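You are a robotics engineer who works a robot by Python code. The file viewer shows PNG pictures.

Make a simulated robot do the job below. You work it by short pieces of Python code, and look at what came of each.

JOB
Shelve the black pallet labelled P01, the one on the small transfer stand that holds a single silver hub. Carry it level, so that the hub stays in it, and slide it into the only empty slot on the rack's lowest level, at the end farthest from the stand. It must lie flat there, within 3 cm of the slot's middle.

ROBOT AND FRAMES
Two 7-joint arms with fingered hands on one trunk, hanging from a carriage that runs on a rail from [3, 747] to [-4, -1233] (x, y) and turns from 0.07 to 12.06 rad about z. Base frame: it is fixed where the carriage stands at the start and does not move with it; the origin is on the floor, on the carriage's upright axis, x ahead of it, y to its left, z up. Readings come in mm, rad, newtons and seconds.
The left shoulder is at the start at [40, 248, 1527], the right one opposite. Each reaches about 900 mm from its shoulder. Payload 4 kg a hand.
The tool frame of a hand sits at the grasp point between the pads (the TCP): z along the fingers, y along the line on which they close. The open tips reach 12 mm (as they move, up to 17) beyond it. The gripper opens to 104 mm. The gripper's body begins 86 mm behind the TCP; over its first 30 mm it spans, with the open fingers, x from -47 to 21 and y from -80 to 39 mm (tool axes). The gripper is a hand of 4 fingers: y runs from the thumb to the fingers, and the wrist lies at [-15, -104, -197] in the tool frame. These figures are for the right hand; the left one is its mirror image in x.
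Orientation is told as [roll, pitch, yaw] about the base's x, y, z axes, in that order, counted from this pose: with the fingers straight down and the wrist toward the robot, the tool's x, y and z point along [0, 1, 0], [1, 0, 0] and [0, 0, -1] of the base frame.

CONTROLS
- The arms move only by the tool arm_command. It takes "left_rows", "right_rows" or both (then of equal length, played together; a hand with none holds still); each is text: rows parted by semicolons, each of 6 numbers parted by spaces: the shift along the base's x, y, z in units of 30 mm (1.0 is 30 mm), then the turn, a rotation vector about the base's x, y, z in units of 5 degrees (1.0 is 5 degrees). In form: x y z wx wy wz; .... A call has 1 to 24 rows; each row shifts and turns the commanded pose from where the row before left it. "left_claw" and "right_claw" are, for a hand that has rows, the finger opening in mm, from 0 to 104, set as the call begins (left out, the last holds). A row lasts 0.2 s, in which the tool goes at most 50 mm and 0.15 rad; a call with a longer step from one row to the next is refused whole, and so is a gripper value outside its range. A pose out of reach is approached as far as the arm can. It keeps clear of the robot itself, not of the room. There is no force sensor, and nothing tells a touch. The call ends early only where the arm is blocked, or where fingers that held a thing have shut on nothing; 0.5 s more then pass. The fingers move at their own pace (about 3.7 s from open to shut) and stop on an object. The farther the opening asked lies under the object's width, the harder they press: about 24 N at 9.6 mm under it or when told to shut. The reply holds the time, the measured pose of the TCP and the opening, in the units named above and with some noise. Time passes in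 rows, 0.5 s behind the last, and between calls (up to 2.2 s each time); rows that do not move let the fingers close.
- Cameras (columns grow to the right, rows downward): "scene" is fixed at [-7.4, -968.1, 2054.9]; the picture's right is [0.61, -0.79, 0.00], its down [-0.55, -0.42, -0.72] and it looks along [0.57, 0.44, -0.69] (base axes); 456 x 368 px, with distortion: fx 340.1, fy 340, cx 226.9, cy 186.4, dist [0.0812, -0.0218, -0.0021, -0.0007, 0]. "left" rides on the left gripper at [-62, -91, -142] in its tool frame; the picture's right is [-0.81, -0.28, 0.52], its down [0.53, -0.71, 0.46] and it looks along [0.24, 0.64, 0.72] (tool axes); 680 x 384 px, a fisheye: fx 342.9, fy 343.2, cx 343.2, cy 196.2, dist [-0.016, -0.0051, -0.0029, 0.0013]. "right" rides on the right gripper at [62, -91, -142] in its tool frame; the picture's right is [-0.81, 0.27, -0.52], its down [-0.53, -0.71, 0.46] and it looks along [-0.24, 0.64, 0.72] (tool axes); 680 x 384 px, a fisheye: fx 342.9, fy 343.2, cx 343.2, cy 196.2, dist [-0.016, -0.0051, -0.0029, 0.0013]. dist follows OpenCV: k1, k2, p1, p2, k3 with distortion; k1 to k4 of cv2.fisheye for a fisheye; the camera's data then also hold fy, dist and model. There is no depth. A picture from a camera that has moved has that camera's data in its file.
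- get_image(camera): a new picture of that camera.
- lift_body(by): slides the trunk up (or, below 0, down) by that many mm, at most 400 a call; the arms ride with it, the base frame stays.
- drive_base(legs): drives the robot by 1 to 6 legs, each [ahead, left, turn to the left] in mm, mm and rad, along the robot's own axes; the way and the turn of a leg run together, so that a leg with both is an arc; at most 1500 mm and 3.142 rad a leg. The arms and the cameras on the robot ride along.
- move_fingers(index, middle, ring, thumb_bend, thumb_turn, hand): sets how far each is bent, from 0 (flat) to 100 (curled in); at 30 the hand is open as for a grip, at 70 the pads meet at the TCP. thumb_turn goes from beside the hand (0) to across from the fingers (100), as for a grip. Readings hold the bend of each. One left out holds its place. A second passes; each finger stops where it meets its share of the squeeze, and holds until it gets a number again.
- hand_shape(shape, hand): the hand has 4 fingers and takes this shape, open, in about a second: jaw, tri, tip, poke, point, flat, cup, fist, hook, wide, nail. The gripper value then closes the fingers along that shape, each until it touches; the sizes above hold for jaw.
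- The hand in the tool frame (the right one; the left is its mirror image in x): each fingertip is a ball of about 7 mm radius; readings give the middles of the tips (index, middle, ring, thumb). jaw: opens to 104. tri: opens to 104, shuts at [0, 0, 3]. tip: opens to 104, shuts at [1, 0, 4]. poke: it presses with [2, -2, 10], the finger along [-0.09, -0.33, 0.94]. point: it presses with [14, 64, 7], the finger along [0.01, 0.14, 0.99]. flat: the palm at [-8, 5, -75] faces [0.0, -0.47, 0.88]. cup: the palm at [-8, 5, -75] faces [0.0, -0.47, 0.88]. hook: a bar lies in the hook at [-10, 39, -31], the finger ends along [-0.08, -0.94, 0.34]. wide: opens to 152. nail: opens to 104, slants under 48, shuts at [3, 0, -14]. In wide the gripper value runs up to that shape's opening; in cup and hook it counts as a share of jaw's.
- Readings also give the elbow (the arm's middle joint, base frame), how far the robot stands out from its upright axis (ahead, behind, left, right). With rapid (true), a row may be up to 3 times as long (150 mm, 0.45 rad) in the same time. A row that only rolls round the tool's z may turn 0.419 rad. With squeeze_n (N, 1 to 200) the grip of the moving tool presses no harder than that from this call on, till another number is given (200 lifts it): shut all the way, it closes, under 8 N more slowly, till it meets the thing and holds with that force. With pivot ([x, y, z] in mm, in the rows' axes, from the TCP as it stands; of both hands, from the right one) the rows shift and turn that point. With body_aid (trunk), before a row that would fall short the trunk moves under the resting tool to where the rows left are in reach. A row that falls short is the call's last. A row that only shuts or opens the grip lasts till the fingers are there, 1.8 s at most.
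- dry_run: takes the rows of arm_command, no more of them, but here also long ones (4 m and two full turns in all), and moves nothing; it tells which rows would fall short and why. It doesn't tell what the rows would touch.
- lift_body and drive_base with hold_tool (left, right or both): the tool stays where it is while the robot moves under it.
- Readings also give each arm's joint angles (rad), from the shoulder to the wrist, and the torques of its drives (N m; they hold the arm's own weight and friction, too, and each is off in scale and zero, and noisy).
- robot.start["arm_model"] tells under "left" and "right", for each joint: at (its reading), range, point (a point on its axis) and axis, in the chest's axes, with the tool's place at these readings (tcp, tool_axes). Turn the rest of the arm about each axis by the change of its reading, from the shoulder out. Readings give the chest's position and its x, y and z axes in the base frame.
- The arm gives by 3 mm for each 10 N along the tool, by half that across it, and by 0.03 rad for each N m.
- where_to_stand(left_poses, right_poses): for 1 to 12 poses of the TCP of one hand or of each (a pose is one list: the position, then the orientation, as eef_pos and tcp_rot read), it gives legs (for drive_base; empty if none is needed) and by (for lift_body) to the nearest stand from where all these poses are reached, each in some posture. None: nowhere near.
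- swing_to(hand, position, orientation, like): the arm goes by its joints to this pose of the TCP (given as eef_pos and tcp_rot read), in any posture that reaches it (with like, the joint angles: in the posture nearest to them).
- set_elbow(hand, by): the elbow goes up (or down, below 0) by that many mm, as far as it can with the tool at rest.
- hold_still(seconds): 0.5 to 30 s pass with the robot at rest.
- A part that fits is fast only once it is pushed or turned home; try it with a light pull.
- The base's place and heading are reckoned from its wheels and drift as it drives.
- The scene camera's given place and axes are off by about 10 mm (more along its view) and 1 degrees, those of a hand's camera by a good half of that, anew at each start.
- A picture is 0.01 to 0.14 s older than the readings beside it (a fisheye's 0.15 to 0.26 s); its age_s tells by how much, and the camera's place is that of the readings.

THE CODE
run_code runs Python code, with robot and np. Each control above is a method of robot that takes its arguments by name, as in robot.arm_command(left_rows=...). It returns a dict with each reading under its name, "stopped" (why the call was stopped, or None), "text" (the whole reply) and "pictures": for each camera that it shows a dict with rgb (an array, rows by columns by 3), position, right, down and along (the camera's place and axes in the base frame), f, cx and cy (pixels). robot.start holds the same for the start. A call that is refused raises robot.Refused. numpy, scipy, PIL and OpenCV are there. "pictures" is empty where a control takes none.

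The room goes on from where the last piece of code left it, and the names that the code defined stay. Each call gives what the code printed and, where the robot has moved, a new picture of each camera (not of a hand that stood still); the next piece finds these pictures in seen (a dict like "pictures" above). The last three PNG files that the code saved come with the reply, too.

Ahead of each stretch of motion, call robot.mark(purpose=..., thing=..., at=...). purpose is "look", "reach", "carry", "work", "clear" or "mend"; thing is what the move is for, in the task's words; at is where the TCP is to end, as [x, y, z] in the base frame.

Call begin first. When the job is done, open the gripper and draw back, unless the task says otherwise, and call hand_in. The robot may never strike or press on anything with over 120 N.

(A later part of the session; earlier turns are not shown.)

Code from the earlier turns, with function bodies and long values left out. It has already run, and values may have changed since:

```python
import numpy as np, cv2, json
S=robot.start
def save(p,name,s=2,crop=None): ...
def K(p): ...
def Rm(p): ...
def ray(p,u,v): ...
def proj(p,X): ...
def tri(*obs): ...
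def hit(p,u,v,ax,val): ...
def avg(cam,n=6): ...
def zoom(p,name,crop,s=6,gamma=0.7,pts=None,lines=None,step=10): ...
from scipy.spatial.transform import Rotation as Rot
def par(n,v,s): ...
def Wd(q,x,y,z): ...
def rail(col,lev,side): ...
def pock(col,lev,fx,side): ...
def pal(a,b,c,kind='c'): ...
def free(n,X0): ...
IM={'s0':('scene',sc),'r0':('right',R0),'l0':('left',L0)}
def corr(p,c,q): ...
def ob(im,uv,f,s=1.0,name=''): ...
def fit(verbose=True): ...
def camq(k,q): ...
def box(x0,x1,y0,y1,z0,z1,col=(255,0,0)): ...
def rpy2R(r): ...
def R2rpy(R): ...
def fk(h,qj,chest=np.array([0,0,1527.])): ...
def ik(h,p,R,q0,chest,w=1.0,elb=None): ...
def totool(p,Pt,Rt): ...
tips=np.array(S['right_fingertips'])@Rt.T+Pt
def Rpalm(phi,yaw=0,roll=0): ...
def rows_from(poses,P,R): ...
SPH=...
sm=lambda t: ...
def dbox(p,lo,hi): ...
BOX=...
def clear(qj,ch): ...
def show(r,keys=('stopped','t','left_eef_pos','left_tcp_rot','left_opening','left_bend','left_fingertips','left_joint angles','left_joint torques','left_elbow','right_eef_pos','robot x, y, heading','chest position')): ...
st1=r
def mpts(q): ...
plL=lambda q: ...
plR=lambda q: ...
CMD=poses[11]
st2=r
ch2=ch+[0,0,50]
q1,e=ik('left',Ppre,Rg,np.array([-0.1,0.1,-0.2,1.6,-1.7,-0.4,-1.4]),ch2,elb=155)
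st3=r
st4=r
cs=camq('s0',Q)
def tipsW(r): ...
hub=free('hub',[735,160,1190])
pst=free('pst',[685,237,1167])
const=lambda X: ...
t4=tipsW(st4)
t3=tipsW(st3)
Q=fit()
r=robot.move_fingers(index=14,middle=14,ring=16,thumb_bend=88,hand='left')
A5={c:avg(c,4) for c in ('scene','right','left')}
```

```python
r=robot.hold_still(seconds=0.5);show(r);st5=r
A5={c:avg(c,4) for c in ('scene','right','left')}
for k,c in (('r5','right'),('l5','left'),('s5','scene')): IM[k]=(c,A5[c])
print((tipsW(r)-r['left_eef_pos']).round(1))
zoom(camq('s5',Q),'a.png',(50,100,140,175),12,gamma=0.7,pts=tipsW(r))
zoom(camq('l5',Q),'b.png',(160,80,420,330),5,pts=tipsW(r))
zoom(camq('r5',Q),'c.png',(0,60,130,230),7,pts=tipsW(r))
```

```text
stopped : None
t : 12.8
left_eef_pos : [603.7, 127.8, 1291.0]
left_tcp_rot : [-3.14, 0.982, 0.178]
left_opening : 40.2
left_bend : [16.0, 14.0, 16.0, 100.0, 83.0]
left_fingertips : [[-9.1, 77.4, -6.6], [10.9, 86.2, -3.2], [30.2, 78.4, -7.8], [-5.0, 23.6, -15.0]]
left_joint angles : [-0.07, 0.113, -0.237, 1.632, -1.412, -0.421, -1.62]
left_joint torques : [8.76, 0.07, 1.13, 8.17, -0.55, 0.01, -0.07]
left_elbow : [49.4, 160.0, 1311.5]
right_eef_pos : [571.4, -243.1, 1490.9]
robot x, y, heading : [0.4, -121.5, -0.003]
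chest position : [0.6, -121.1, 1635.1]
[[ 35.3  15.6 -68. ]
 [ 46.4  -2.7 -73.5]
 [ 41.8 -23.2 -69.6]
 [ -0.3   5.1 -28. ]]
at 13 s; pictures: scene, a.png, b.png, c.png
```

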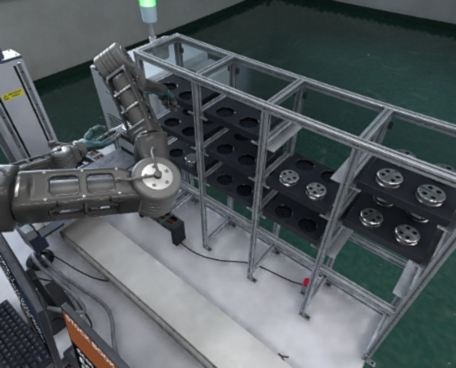

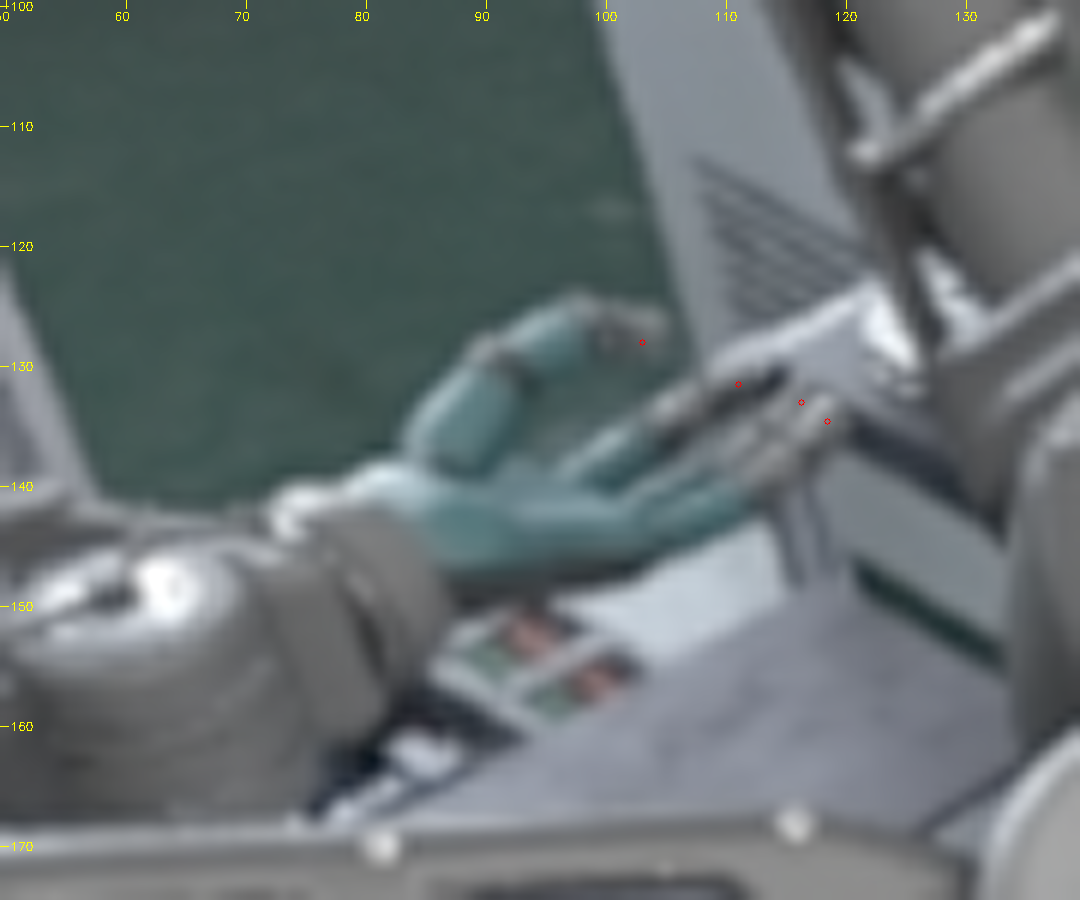

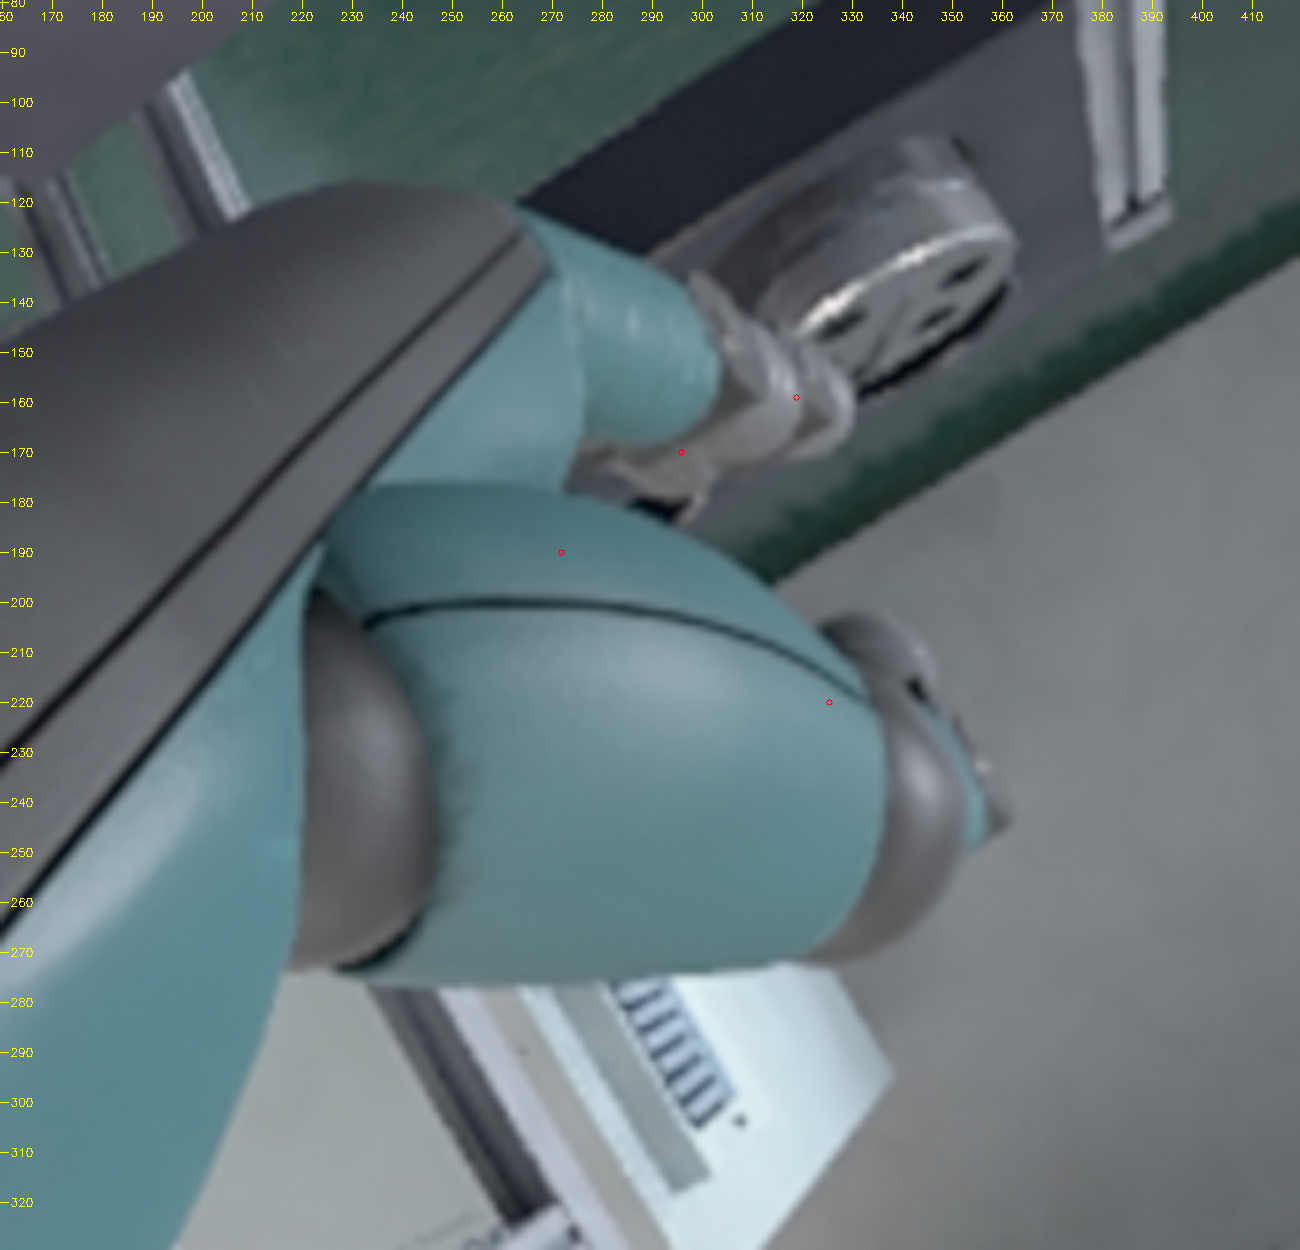

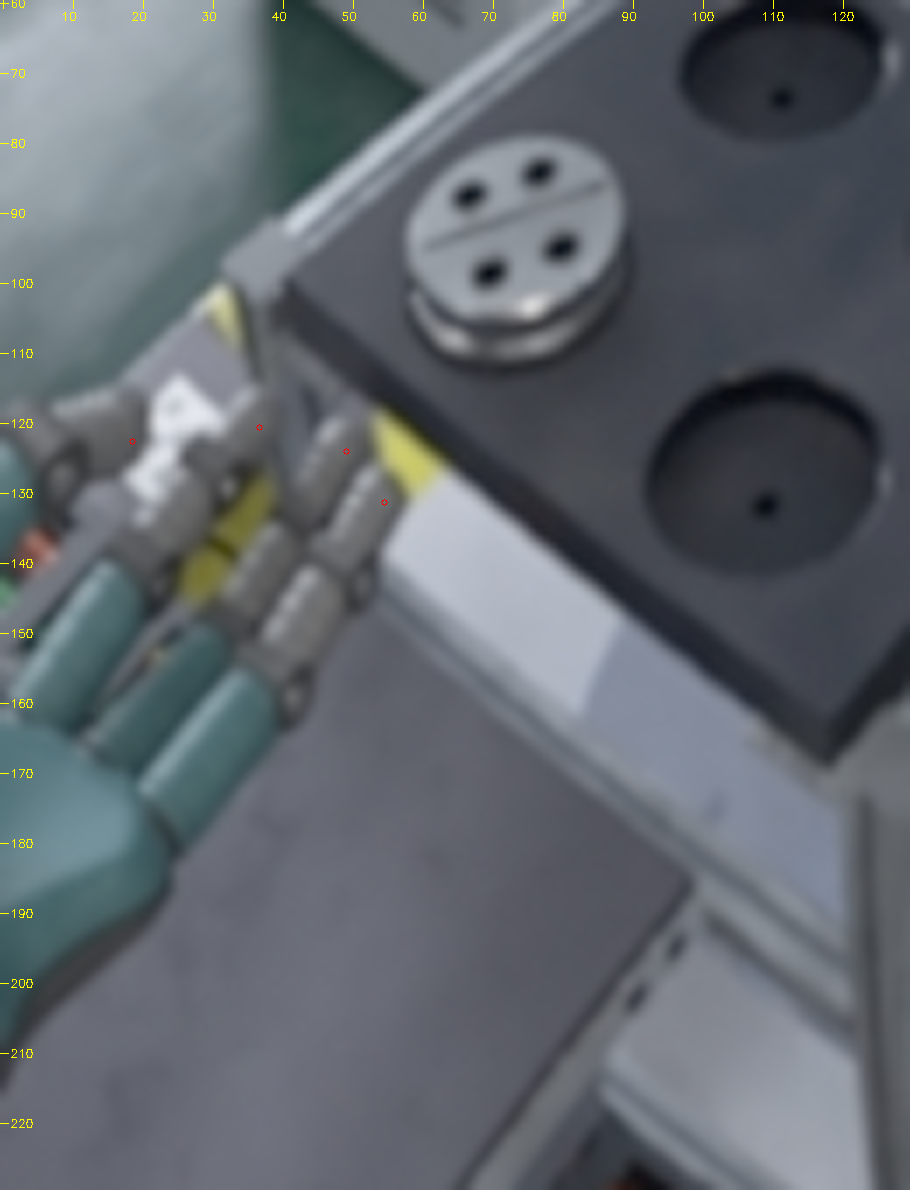

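```python
def tcam(k,r): return totool(camq(k,Q),np.array(r['left_eef_pos']),rpy2R(r['left_tcp_rot']))
r4t,r5t,l4t,l5t,s5t=tcam('r4',st4),tcam('r5',st5),tcam('l4',st4),tcam('l5',st5),tcam('s5',st5)
print(r5t['position'])
for n,c,uv,x in [('30 idx PIP',r4t,(21.3,140.3),0),('30 idx DIP',r4t,(30.7,124.5),0),('30 ring PIP',r4t,(40.7,156),37),('30 ring DIP',r4t,(48.7,137),36),('15 idx PIP',r5t,(22,143),-1),('15 idx DIP',r5t,(32.5,129),-2),('16 ring PIP',r5t,(41.5,159),37.5),('16 ring DIP',r5t,(51.5,143),37.3),('thumb IP',r5t,(8.5,127.5),3),('ring base',r5t,(22,178),30)]: print(n,hit(c,*uv,0,x))
print('idx PIP30',tri((r4t,18.5,138.5),(l4t,299,168)),'DIP30',tri((r4t,28,122.5),(l4t,316,180)))
print('idx PIP15',tri((r5t,19.3,141),(l5t,294,156)),'DIP15',tri((r5t,29.7,126.7),(l5t,309,160)))
for n,uv,x in [('tCMC',(87,138),-2),('tMCP',(91,130),-3),('tIP',(98.5,126.5),-4),('ttip',(103,127.5),-5),('ringtip',(118,134.5),30),('ringPIP',(112,140),30),('ringMCP',(101,145),30),('palm back',(94,149.5),35),('wrist bot',(67,170),15)]: print(n,hit(s5t,*uv,0,x))
s3t=camq('s3',Q);print('drum top/bottom',hit(s3t,66.5,161.5,1,76),proj(s3t,[[387-40*.35,76-40*.94,1210-z] for z in (35,40,45,50,55)]))
```

```text
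[ 284.29432395 -383.43686446   39.73011817]
30 idx PIP [  0.   41.2 -36. ]
30 idx DIP [  0.   51.1 -12.6]
30 ring PIP [ 37.   52.4 -43. ]
30 ring DIP [ 36.   57.4 -16.1]
15 idx PIP [ -1.   47.  -39.7]
15 idx DIP [ -2.   63.9 -18.2]
16 ring PIP [ 37.5  56.8 -46.8]
16 ring DIP [ 37.3  70.3 -23. ]
thumb IP [  3.   -7.4 -22.2]
ring base [ 30.   29.9 -76.6]
idx PIP30 (array([ -8.9,  44.8, -36.5]), [0.1, 0.1]) DIP30 (array([ -7. ,  53.9, -13.2]), [1.3, 1.3])
idx PIP15 (array([ -9.8,  50.8, -40. ]), [0.1, 0.1]) DIP15 (array([ -9. ,  65.9, -18.5]), [1.4, 1.4])
tCMC [ -2.  -30.8 -83.7]
tMCP [ -3.  -30.4 -49. ]
tIP [ -4.   -3.2 -20.7]
ttip [ -5.   21.9 -13.3]
ringtip [30.  76.1 -8.5]
ringPIP [ 30.   58.9 -41.9]
ringMCP [ 30.   16.  -83.2]
palm back [  35.   -12.2 -113.1]
wrist bot [  15.   -62.7 -225.5]
drum top/bottom [ 398.4   76.  1250.2] [[ 73.01182227 184.77807022]
 [ 73.43309252 185.75599594]
 [ 73.85181295 186.72845076]
 [ 74.26800753 187.69548411]
 [ 74.68169997 188.65714483]]
at 13 s; pictures: none, as the robot has not moved
```

```python
def monclear(qj,ch,yr=(-1100,320)):
    P,R,pts,axs=fk('left',qj,ch)
    d=-axs[4];foot=pts[4]+d*((pts[3]-pts[4])@d)
    sp=[foot+(pts[5]-foot)*t for t in np.linspace(0,1,25)]
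    return round(min([dbox(c,[55,yr[0],700],[140,yr[1],1180])-45 for c in sp]+[dbox(pts[3],[55,yr[0],700],[140,yr[1],1180])-60]))
print('at stop',monclear(st3['left_joint angles'],np.array(st3['chest position'])),'at its goal',monclear(q1,ch2),'halfway',monclear(st2['left_joint angles'],np.array(st2['chest position'])),'after drive',monclear(st1['left_joint angles'],np.array(st1['chest position'])))
BOX['plate']=([225,40,1000],[670,183,1101]);SPH['rpip']=([30,53,-43],9);SPH['kn2']=([30,25,-78],12)
Rg=Rpalm(29,14)
print((np.array(S['left_fingertips'])@Rg.T).round(1))
ch=np.array(st5['chest position']);qq=np.array(st5['left_joint angles'])
def sim(qq,ch,P,R,way,n=6):
    for p,r_ in way:
        p=np.array(p,float);dv=Rot.from_matrix(r_@R.T).as_rotvec();mc=999
        for t in np.linspace(0,1,n+1)[1:]:
            qq,e=ik('left',P+(p-P)*t,Rot.from_rotvec(dv*t).as_matrix()@R,qq,ch);mc=min(mc,monclear(qq,ch))
        c=clear(qq,ch)[0];print(p,qq.round(2),round(e,1),fk('left',qq,ch)[2][3].round(),'mon',mc,c['plate'],c['tower']);P,R=p,r_
    return qq
sim(qq,ch,np.array(st5['left_eef_pos']),rpy2R(st5['left_tcp_rot']),[([640,115,1188],Rg),([722,115,1187],Rg),([722,115,1230],Rg),([600,115,1260],Rg),([505,115,1290],Rg),([505,115,1225],Rg)])
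```

```text
at stop -6 at its goal -12 halfway 0 after drive 14
[[ 28.8  13.5 -49.3]
 [ 34.6  -2.5 -49.8]
 [ 34.6 -20.2 -53.2]
 [-26.4  -6.1  52.8]]
[ 640.  115. 1188.] [ 0.14  0.08 -0.36  1.16 -1.67 -0.56 -1.22] 0.0 [ 115.  141. 1318.] mon 44 (11, 'rpip') (74, 'cam')
[ 722.  115. 1187.] [ 0.47  0.03 -0.44  0.7  -1.77 -0.58 -0.97] 0.0 [ 213.  124. 1359.] mon 56 (15, 'kn2') (73, 'fa0.1')
[ 722.  115. 1230.] [ 0.37  0.02 -0.31  0.97 -1.62 -0.5  -1.3 ] 0.0 [ 186.  124. 1343.] mon 94 (57, 'kn2') (79, 'fa0.3')
[ 600.  115. 1260.] [-0.07  0.03 -0.24  1.58 -1.38 -0.49 -1.69] 0.0 [  48.  130. 1309.] mon 47 (83, 'rpip') (74, 'cam')
[ 505.  115. 1290.] [-0.36  0.07 -0.26  1.92 -1.35 -0.53 -1.79] 0.0 [ -46.  142. 1321.] mon 48 (113, 'rpip') (74, 'cam')
[ 505.  115. 1225.] [-0.31  0.12 -0.31  1.71 -1.6  -0.57 -1.43] 0.0 [ -29.  155. 1318.] mon 25 (48, 'rpip') (74, 'cam')
at 13 s; pictures: none, as the robot has not moved
```

```python
def go(way,P,R,n,hand='left',ease=True,**kw):
    # smooth path through way points (list of (pos,R)), n rows
    from scipy.interpolate import PchipInterpolator
    from scipy.spatial.transform import Slerp
    ps=np.array([P]+[w[0] for w in way],float);Rs=[R]+[w[1] for w in way]
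    d=np.r_[0,np.cumsum([np.linalg.norm(ps[i+1]-ps[i])+100*Rot.from_matrix(Rs[i+1]@Rs[i].T).magnitude()+1e-6 for i in range(len(way))])];d/=d[-1]
    v=np.minimum(1,np.minimum(np.arange(n)+.7,n-np.arange(n)-.3)/max(1,n/4)) if ease else np.ones(n)
    s=np.clip(np.cumsum(v)/v.sum(),0,1)
    pp=PchipInterpolator(d,ps)(s);rr=Slerp(d,Rot.from_matrix(np.array(Rs)))(s).as_matrix()
    r=robot.arm_command(**{hand+'_rows':rows_from(list(zip(pp,rr)),np.array(P,float),R)},**kw)
    global CMD
    if hand=='left': CMD=(ps[-1],Rs[-1])
    return r
def cur(r): return np.array(r['left_eef_pos']),rpy2R(r['left_tcp_rot'])
def snap(i,n=4):
    for k,c in (('r','right'),('l','left'),('s','scene')): IM[f'{k}{i}']=(c,avg(c,n))
robot.mark(purpose='reach',thing='black pallet P01, by its front edge',at=[722,115,1191])
r=robot.move_fingers(index=30,middle=30,ring=32.5,thumb_bend=62,thumb_turn=97,hand='left');show(r,('left_bend','left_fingertips'))
r=go([([642,115,1189],Rg)],*cur(st5),9);show(r);st6=r
snap(6)
print(tipsW(r).round(1))
zoom(camq('l6',Q),'a.png',(220,80,520,330),5,pts=np.vstack([tipsW(r),mpts(Q)]))
zoom(camq('r6',Q),'b.png',(0,60,150,230),7,pts=np.vstack([tipsW(r),mpts(Q)]))
```

```text
left_bend : [30.0, 30.0, 32.0, 48.0, 98.0]
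left_fingertips : [[-6.5, 58.1, 2.7], [11.2, 59.0, 4.0], [27.2, 56.7, 0.2], [-4.1, -16.4, 3.5]]
stopped : None
t : 16.3
left_eef_pos : [642.7, 115.5, 1188.4]
left_tcp_rot : [-3.137, 1.065, 0.244]
left_opening : 62.4
left_bend : [30.0, 30.0, 32.0, 47.0, 99.0]
left_fingertips : [[-6.5, 58.1, 2.7], [11.2, 59.0, 4.0], [27.2, 56.7, 0.2], [-3.8, -19.2, 3.2]]
left_joint angles : [0.204, 0.183, -0.539, 1.145, -1.489, -0.672, -1.218]
left_joint torques : [11.74, -0.13, 2.24, 7.37, -0.67, -0.32, -0.17]
left_elbow : [129.7, 169.7, 1327.9]
right_eef_pos : [571.4, -243.1, 1490.9]
robot x, y, heading : [0.4, -121.5, -0.003]
chest position : [0.6, -121.1, 1635.5]
[[ 670.8  129.2 1138.9]
 [ 676.5  112.4 1138.7]
 [ 676.    95.8 1138.8]
 [ 635.5  117.6 1206.8]]
at 16 s; pictures: scene, left, a.png, b.png
```

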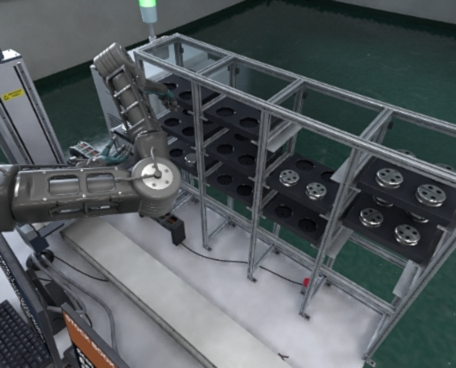

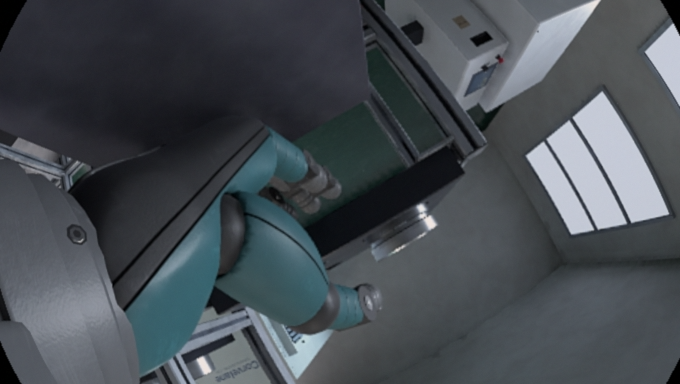

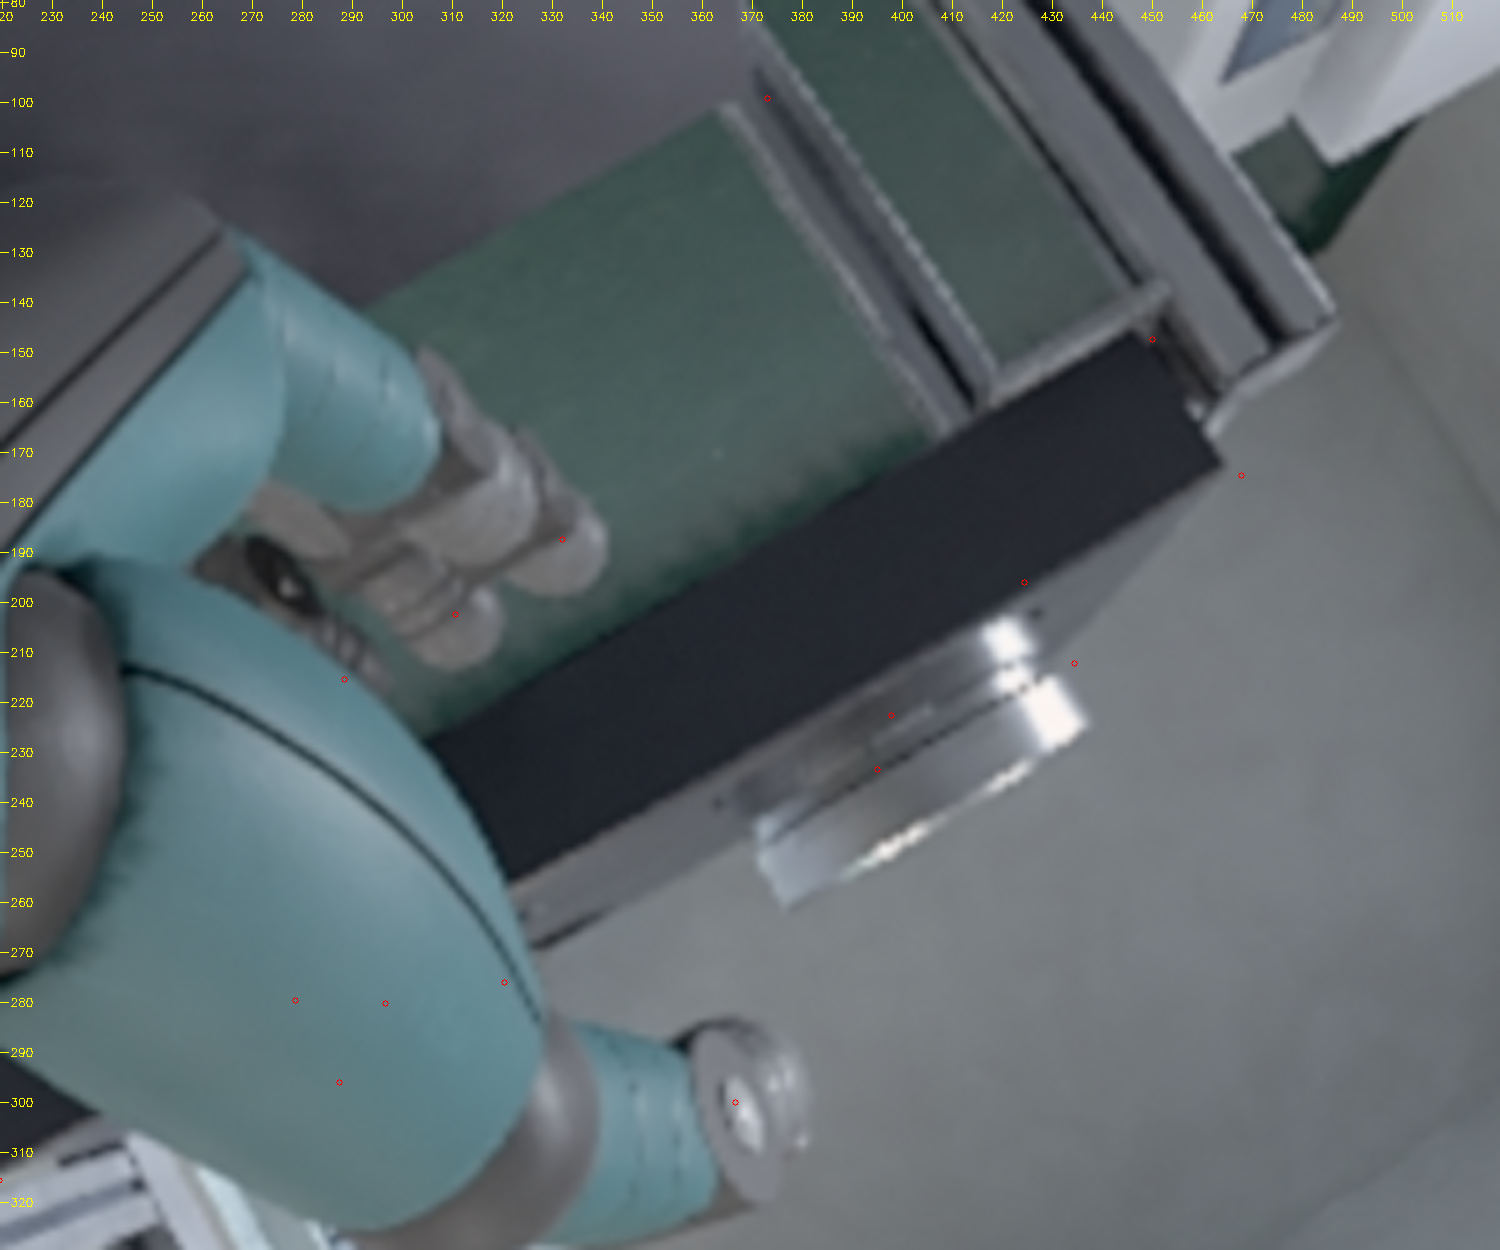

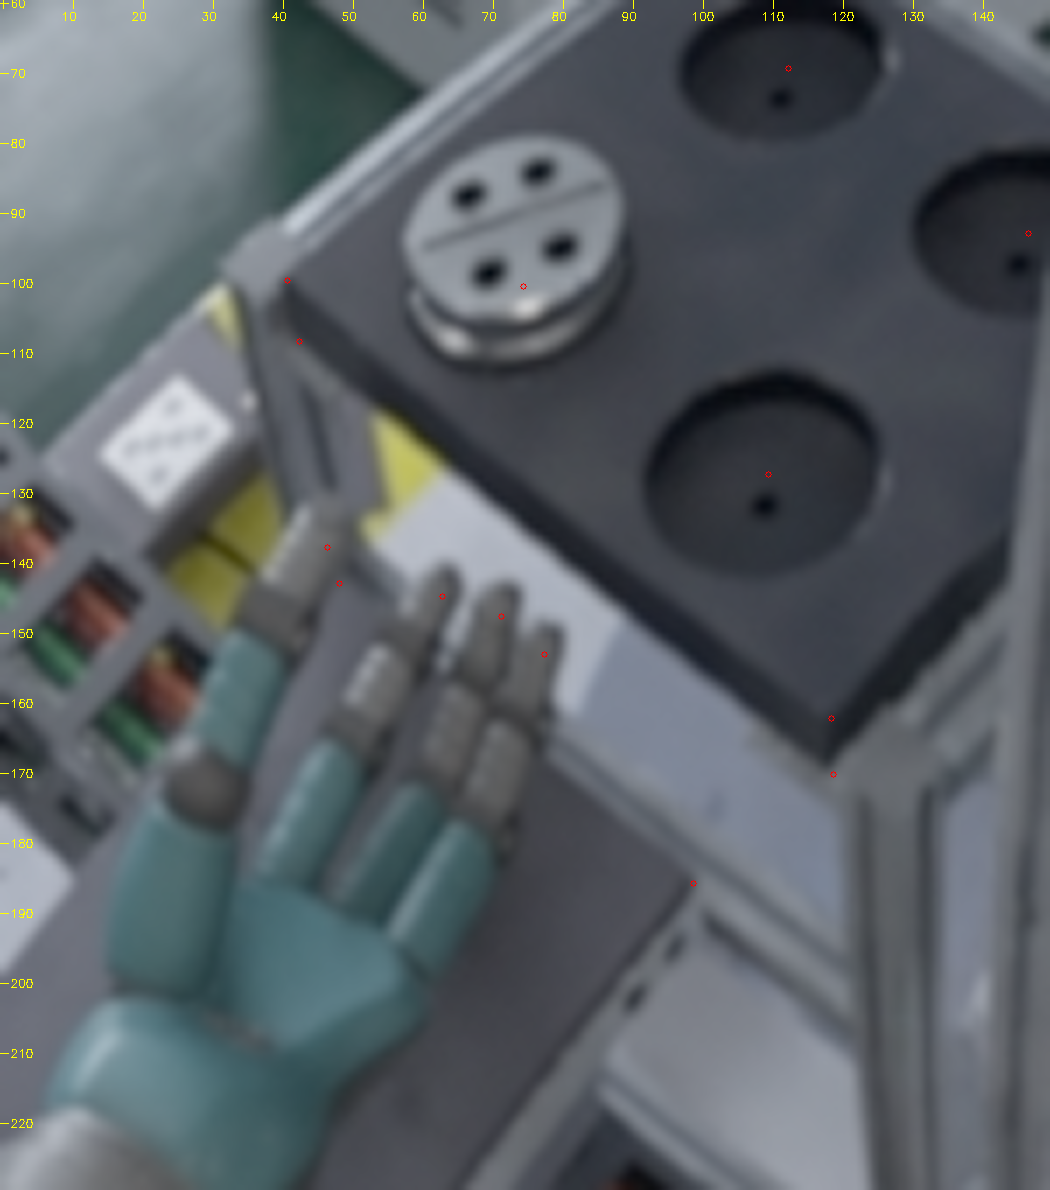

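```python
r=robot.hold_still(seconds=0.5);show(r,('left_eef_pos','left_tcp_rot','left_fingertips','left_joint torques'));st6=r
snap(6)
c=camq('l6',Q);print(proj(c,[pal(-1,1,0)(Q),pal(-1,1,1)(Q),plL(Q),pst(Q)]))
zoom(c,'a.png',(280,80,500,280),6,pts=np.vstack([tipsW(r),mpts(Q),pst(Q)]))
```

```text
left_eef_pos : [642.8, 115.4, 1188.7]
left_tcp_rot : [-3.137, 1.068, 0.246]
left_fingertips : [[-6.5, 58.1, 2.7], [11.2, 59.0, 4.0], [27.2, 56.7, 0.2], [-3.8, -19.2, 3.2]]
left_joint torques : [11.32, 0.19, 2.32, 7.2, -0.7, -0.34, -0.11]
[[467.67861101 174.06065305]
 [449.89961189 146.91201414]
 [372.80126805  98.72238674]
 [491.7306752  145.26139036]]
at 17 s; pictures: scene, a.png
```

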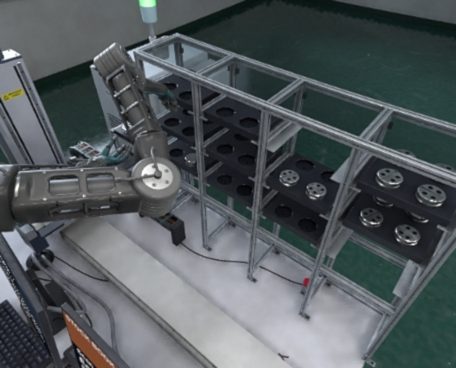

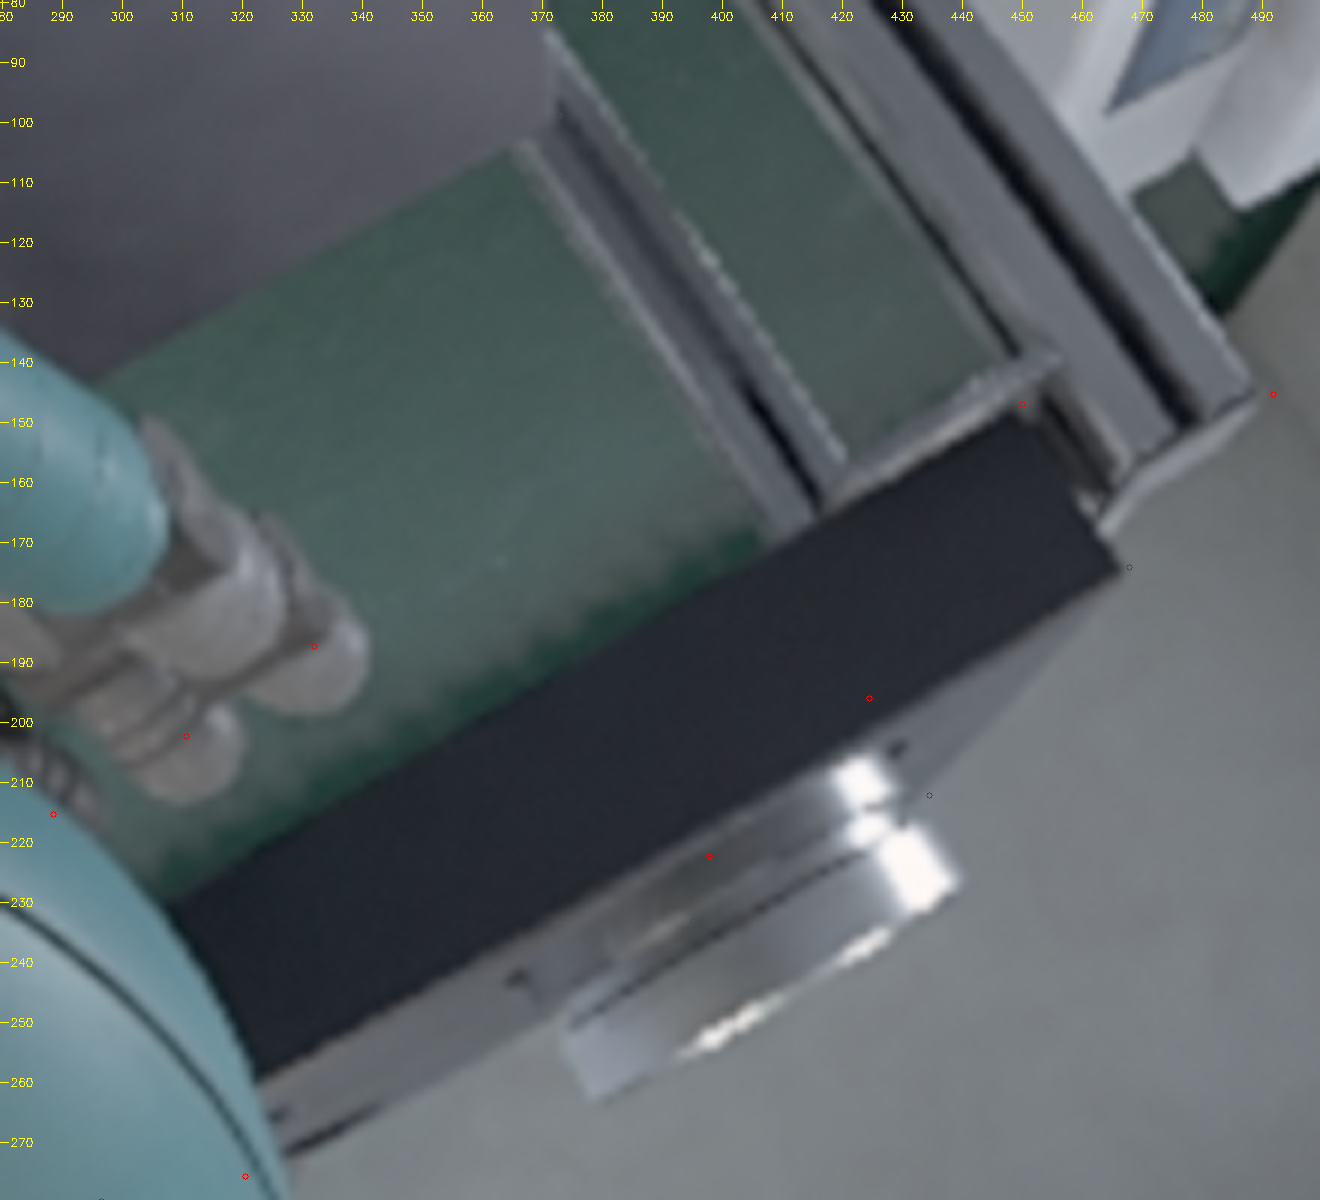

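```python
for im,uv,k in [('l6',(466.7,174.8),(-1,1,0)),('l6',(449,147.8),(-1,1,1))]: ob(im,uv,pal(*k),1.0,'c'+str(k))
ob('l6',(488.7,145.3),pst,1.2,'pst')
r=go([([712,112,1188.5],Rg),([722,111.5,1192.5],Rg)],*CMD,9);show(r);st7=r
snap(7)
print(tipsW(r).round(1))
zoom(camq('l7',Q),'a.png',(220,40,620,340),3.6,pts=np.vstack([tipsW(r),mpts(Q)]),step=20)
zoom(camq('r7',Q),'b.png',(20,30,170,210),7,pts=np.vstack([tipsW(r),mpts(Q)]))
```

```text
stopped : None
t : 19.1
left_eef_pos : [722.6, 112.1, 1192.4]
left_tcp_rot : [-3.138, 1.065, 0.246]
left_opening : 62.4
left_bend : [30.0, 30.0, 32.0, 47.0, 99.0]
left_fingertips : [[-6.5, 58.1, 2.7], [11.2, 59.0, 4.0], [27.2, 56.7, 0.2], [-3.8, -19.2, 3.2]]
left_joint angles : [0.499, 0.086, -0.602, 0.723, -1.574, -0.639, -1.018]
left_joint torques : [16.04, -1.31, 2.27, 6.59, -0.55, -0.46, -0.12]
left_elbow : [219.8, 137.5, 1361.4]
right_eef_pos : [571.4, -243.1, 1490.8]
robot x, y, heading : [0.4, -121.5, -0.003]
chest position : [0.6, -121.1, 1635.5]
[[ 750.6  125.8 1142.9]
 [ 756.4  109.  1142.7]
 [ 756.    92.4 1142.8]
 [ 715.4  114.2 1210.8]]
at 19 s; pictures: scene, left, a.png, b.png
```

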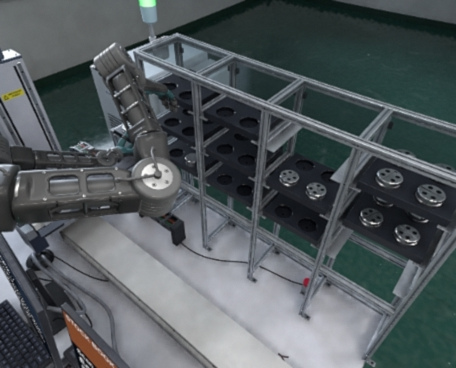

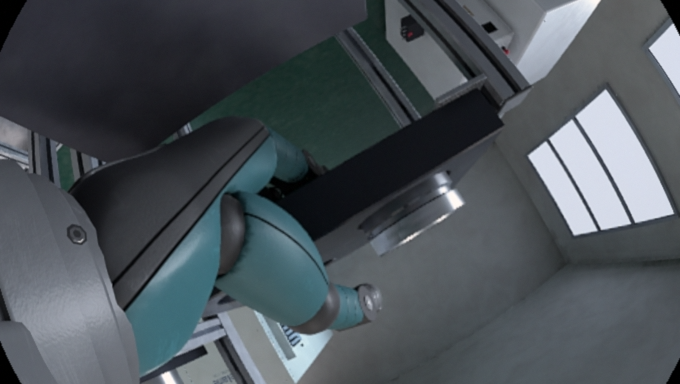

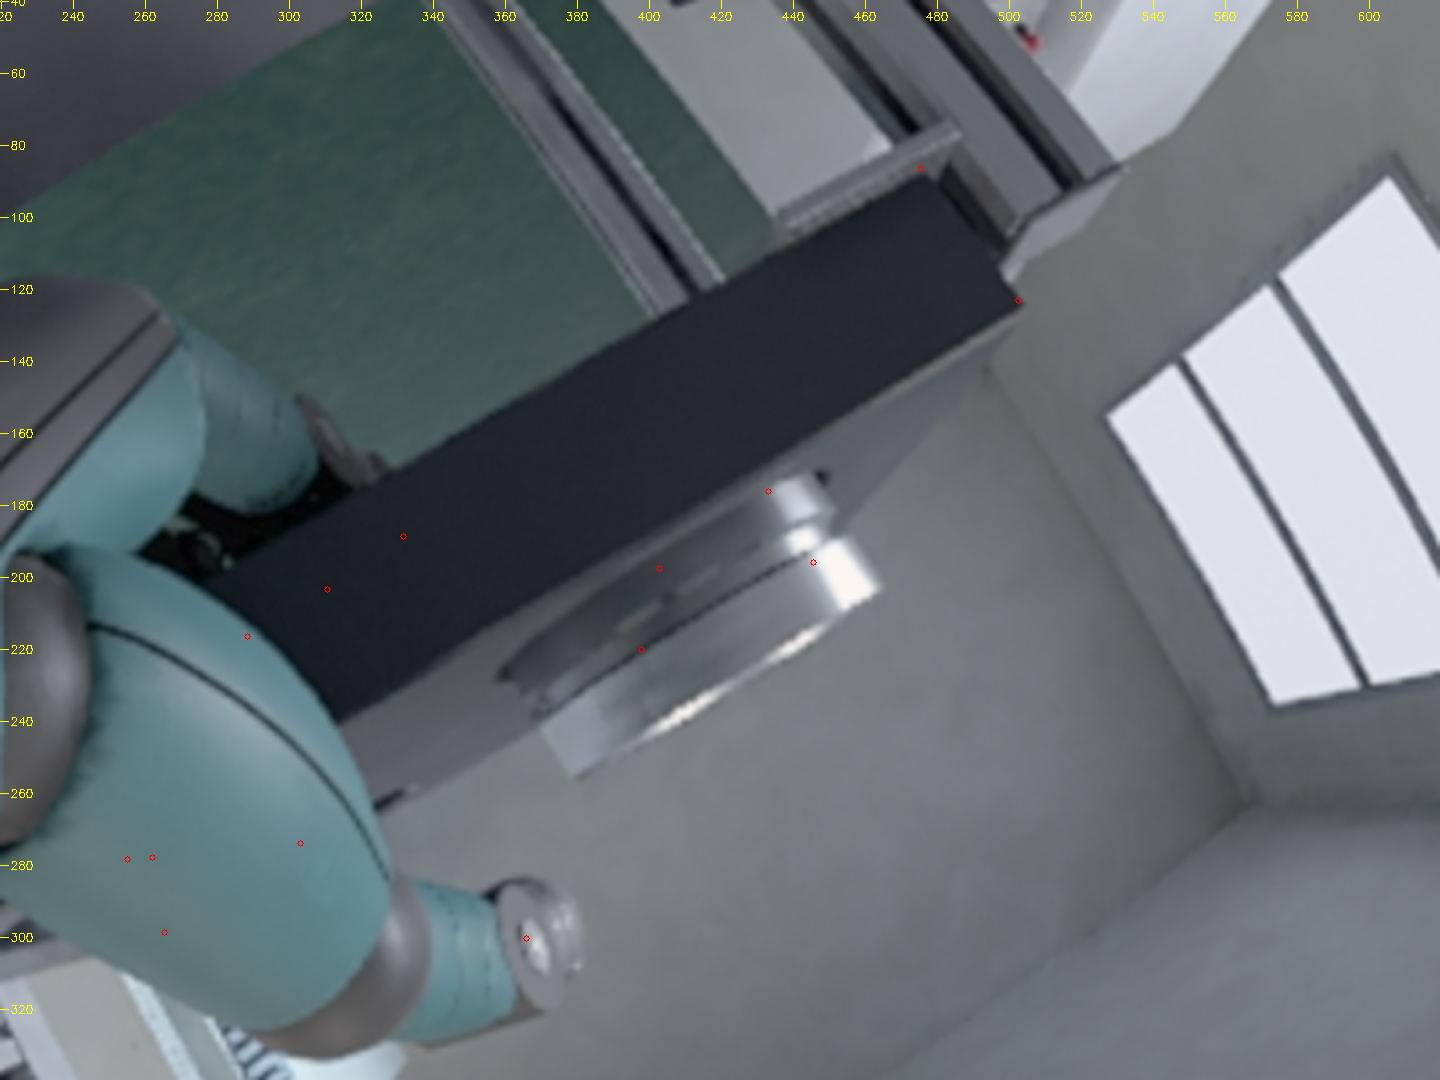

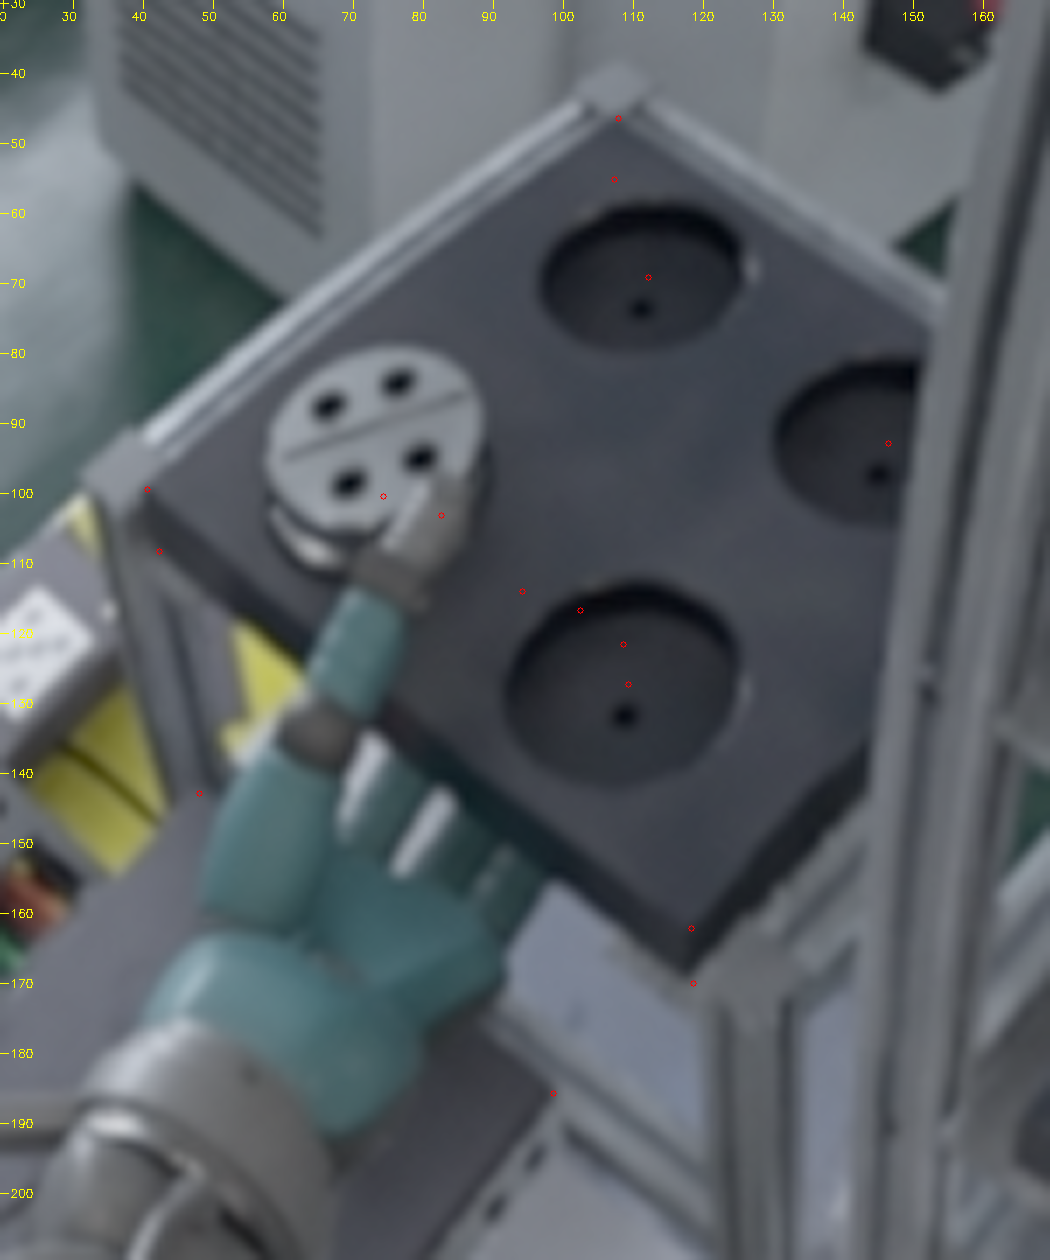

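```python
r=robot.move_fingers(thumb_bend=87,hand='left');show(r,('stopped','left_eef_pos','left_tcp_rot','left_bend','left_fingertips','left_joint torques'))
r=robot.hold_still(seconds=0.5);show(r,('stopped','left_eef_pos','left_tcp_rot','left_bend','left_fingertips','left_joint torques'));st8=r
snap(8)
print(tipsW(r).round(1))
zoom(camq('l8',Q),'a.png',(220,40,620,340),3.6,pts=np.vstack([tipsW(r),mpts(Q)]),step=20)
zoom(camq('r8',Q),'b.png',(20,30,170,210),7,pts=np.vstack([tipsW(r),mpts(Q)]))
```

```text
stopped : None
left_eef_pos : [725.4, 108.0, 1196.4]
left_tcp_rot : [-3.125, 1.067, 0.258]
left_bend : [29.0, 29.0, 31.0, 97.0, 70.0]
left_fingertips : [[-7.0, 61.0, 1.4], [10.8, 61.3, 4.3], [26.8, 58.7, 0.5], [-14.8, 14.2, -9.1]]
left_joint torques : [10.17, 2.57, 3.76, 1.14, 1.16, -0.19, 0.57]
stopped : None
left_eef_pos : [727.0, 106.5, 1196.8]
left_tcp_rot : [-3.103, 1.072, 0.276]
left_bend : [30.0, 29.0, 32.0, 100.0, 64.0]
left_fingertips : [[-5.8, 59.5, 2.1], [11.4, 60.5, 3.7], [26.9, 57.3, 0.3], [-20.4, 14.6, -8.2]]
left_joint torques : [10.73, 3.2, 4.01, 1.57, 1.16, -0.74, 0.81]
[[ 754.8  120.3 1145.7]
 [ 760.7  104.1 1145.2]
 [ 760.1   87.9 1146.1]
 [ 721.8  126.5 1180.4]]
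at 21 s; pictures: scene, left, a.png, b.png
```

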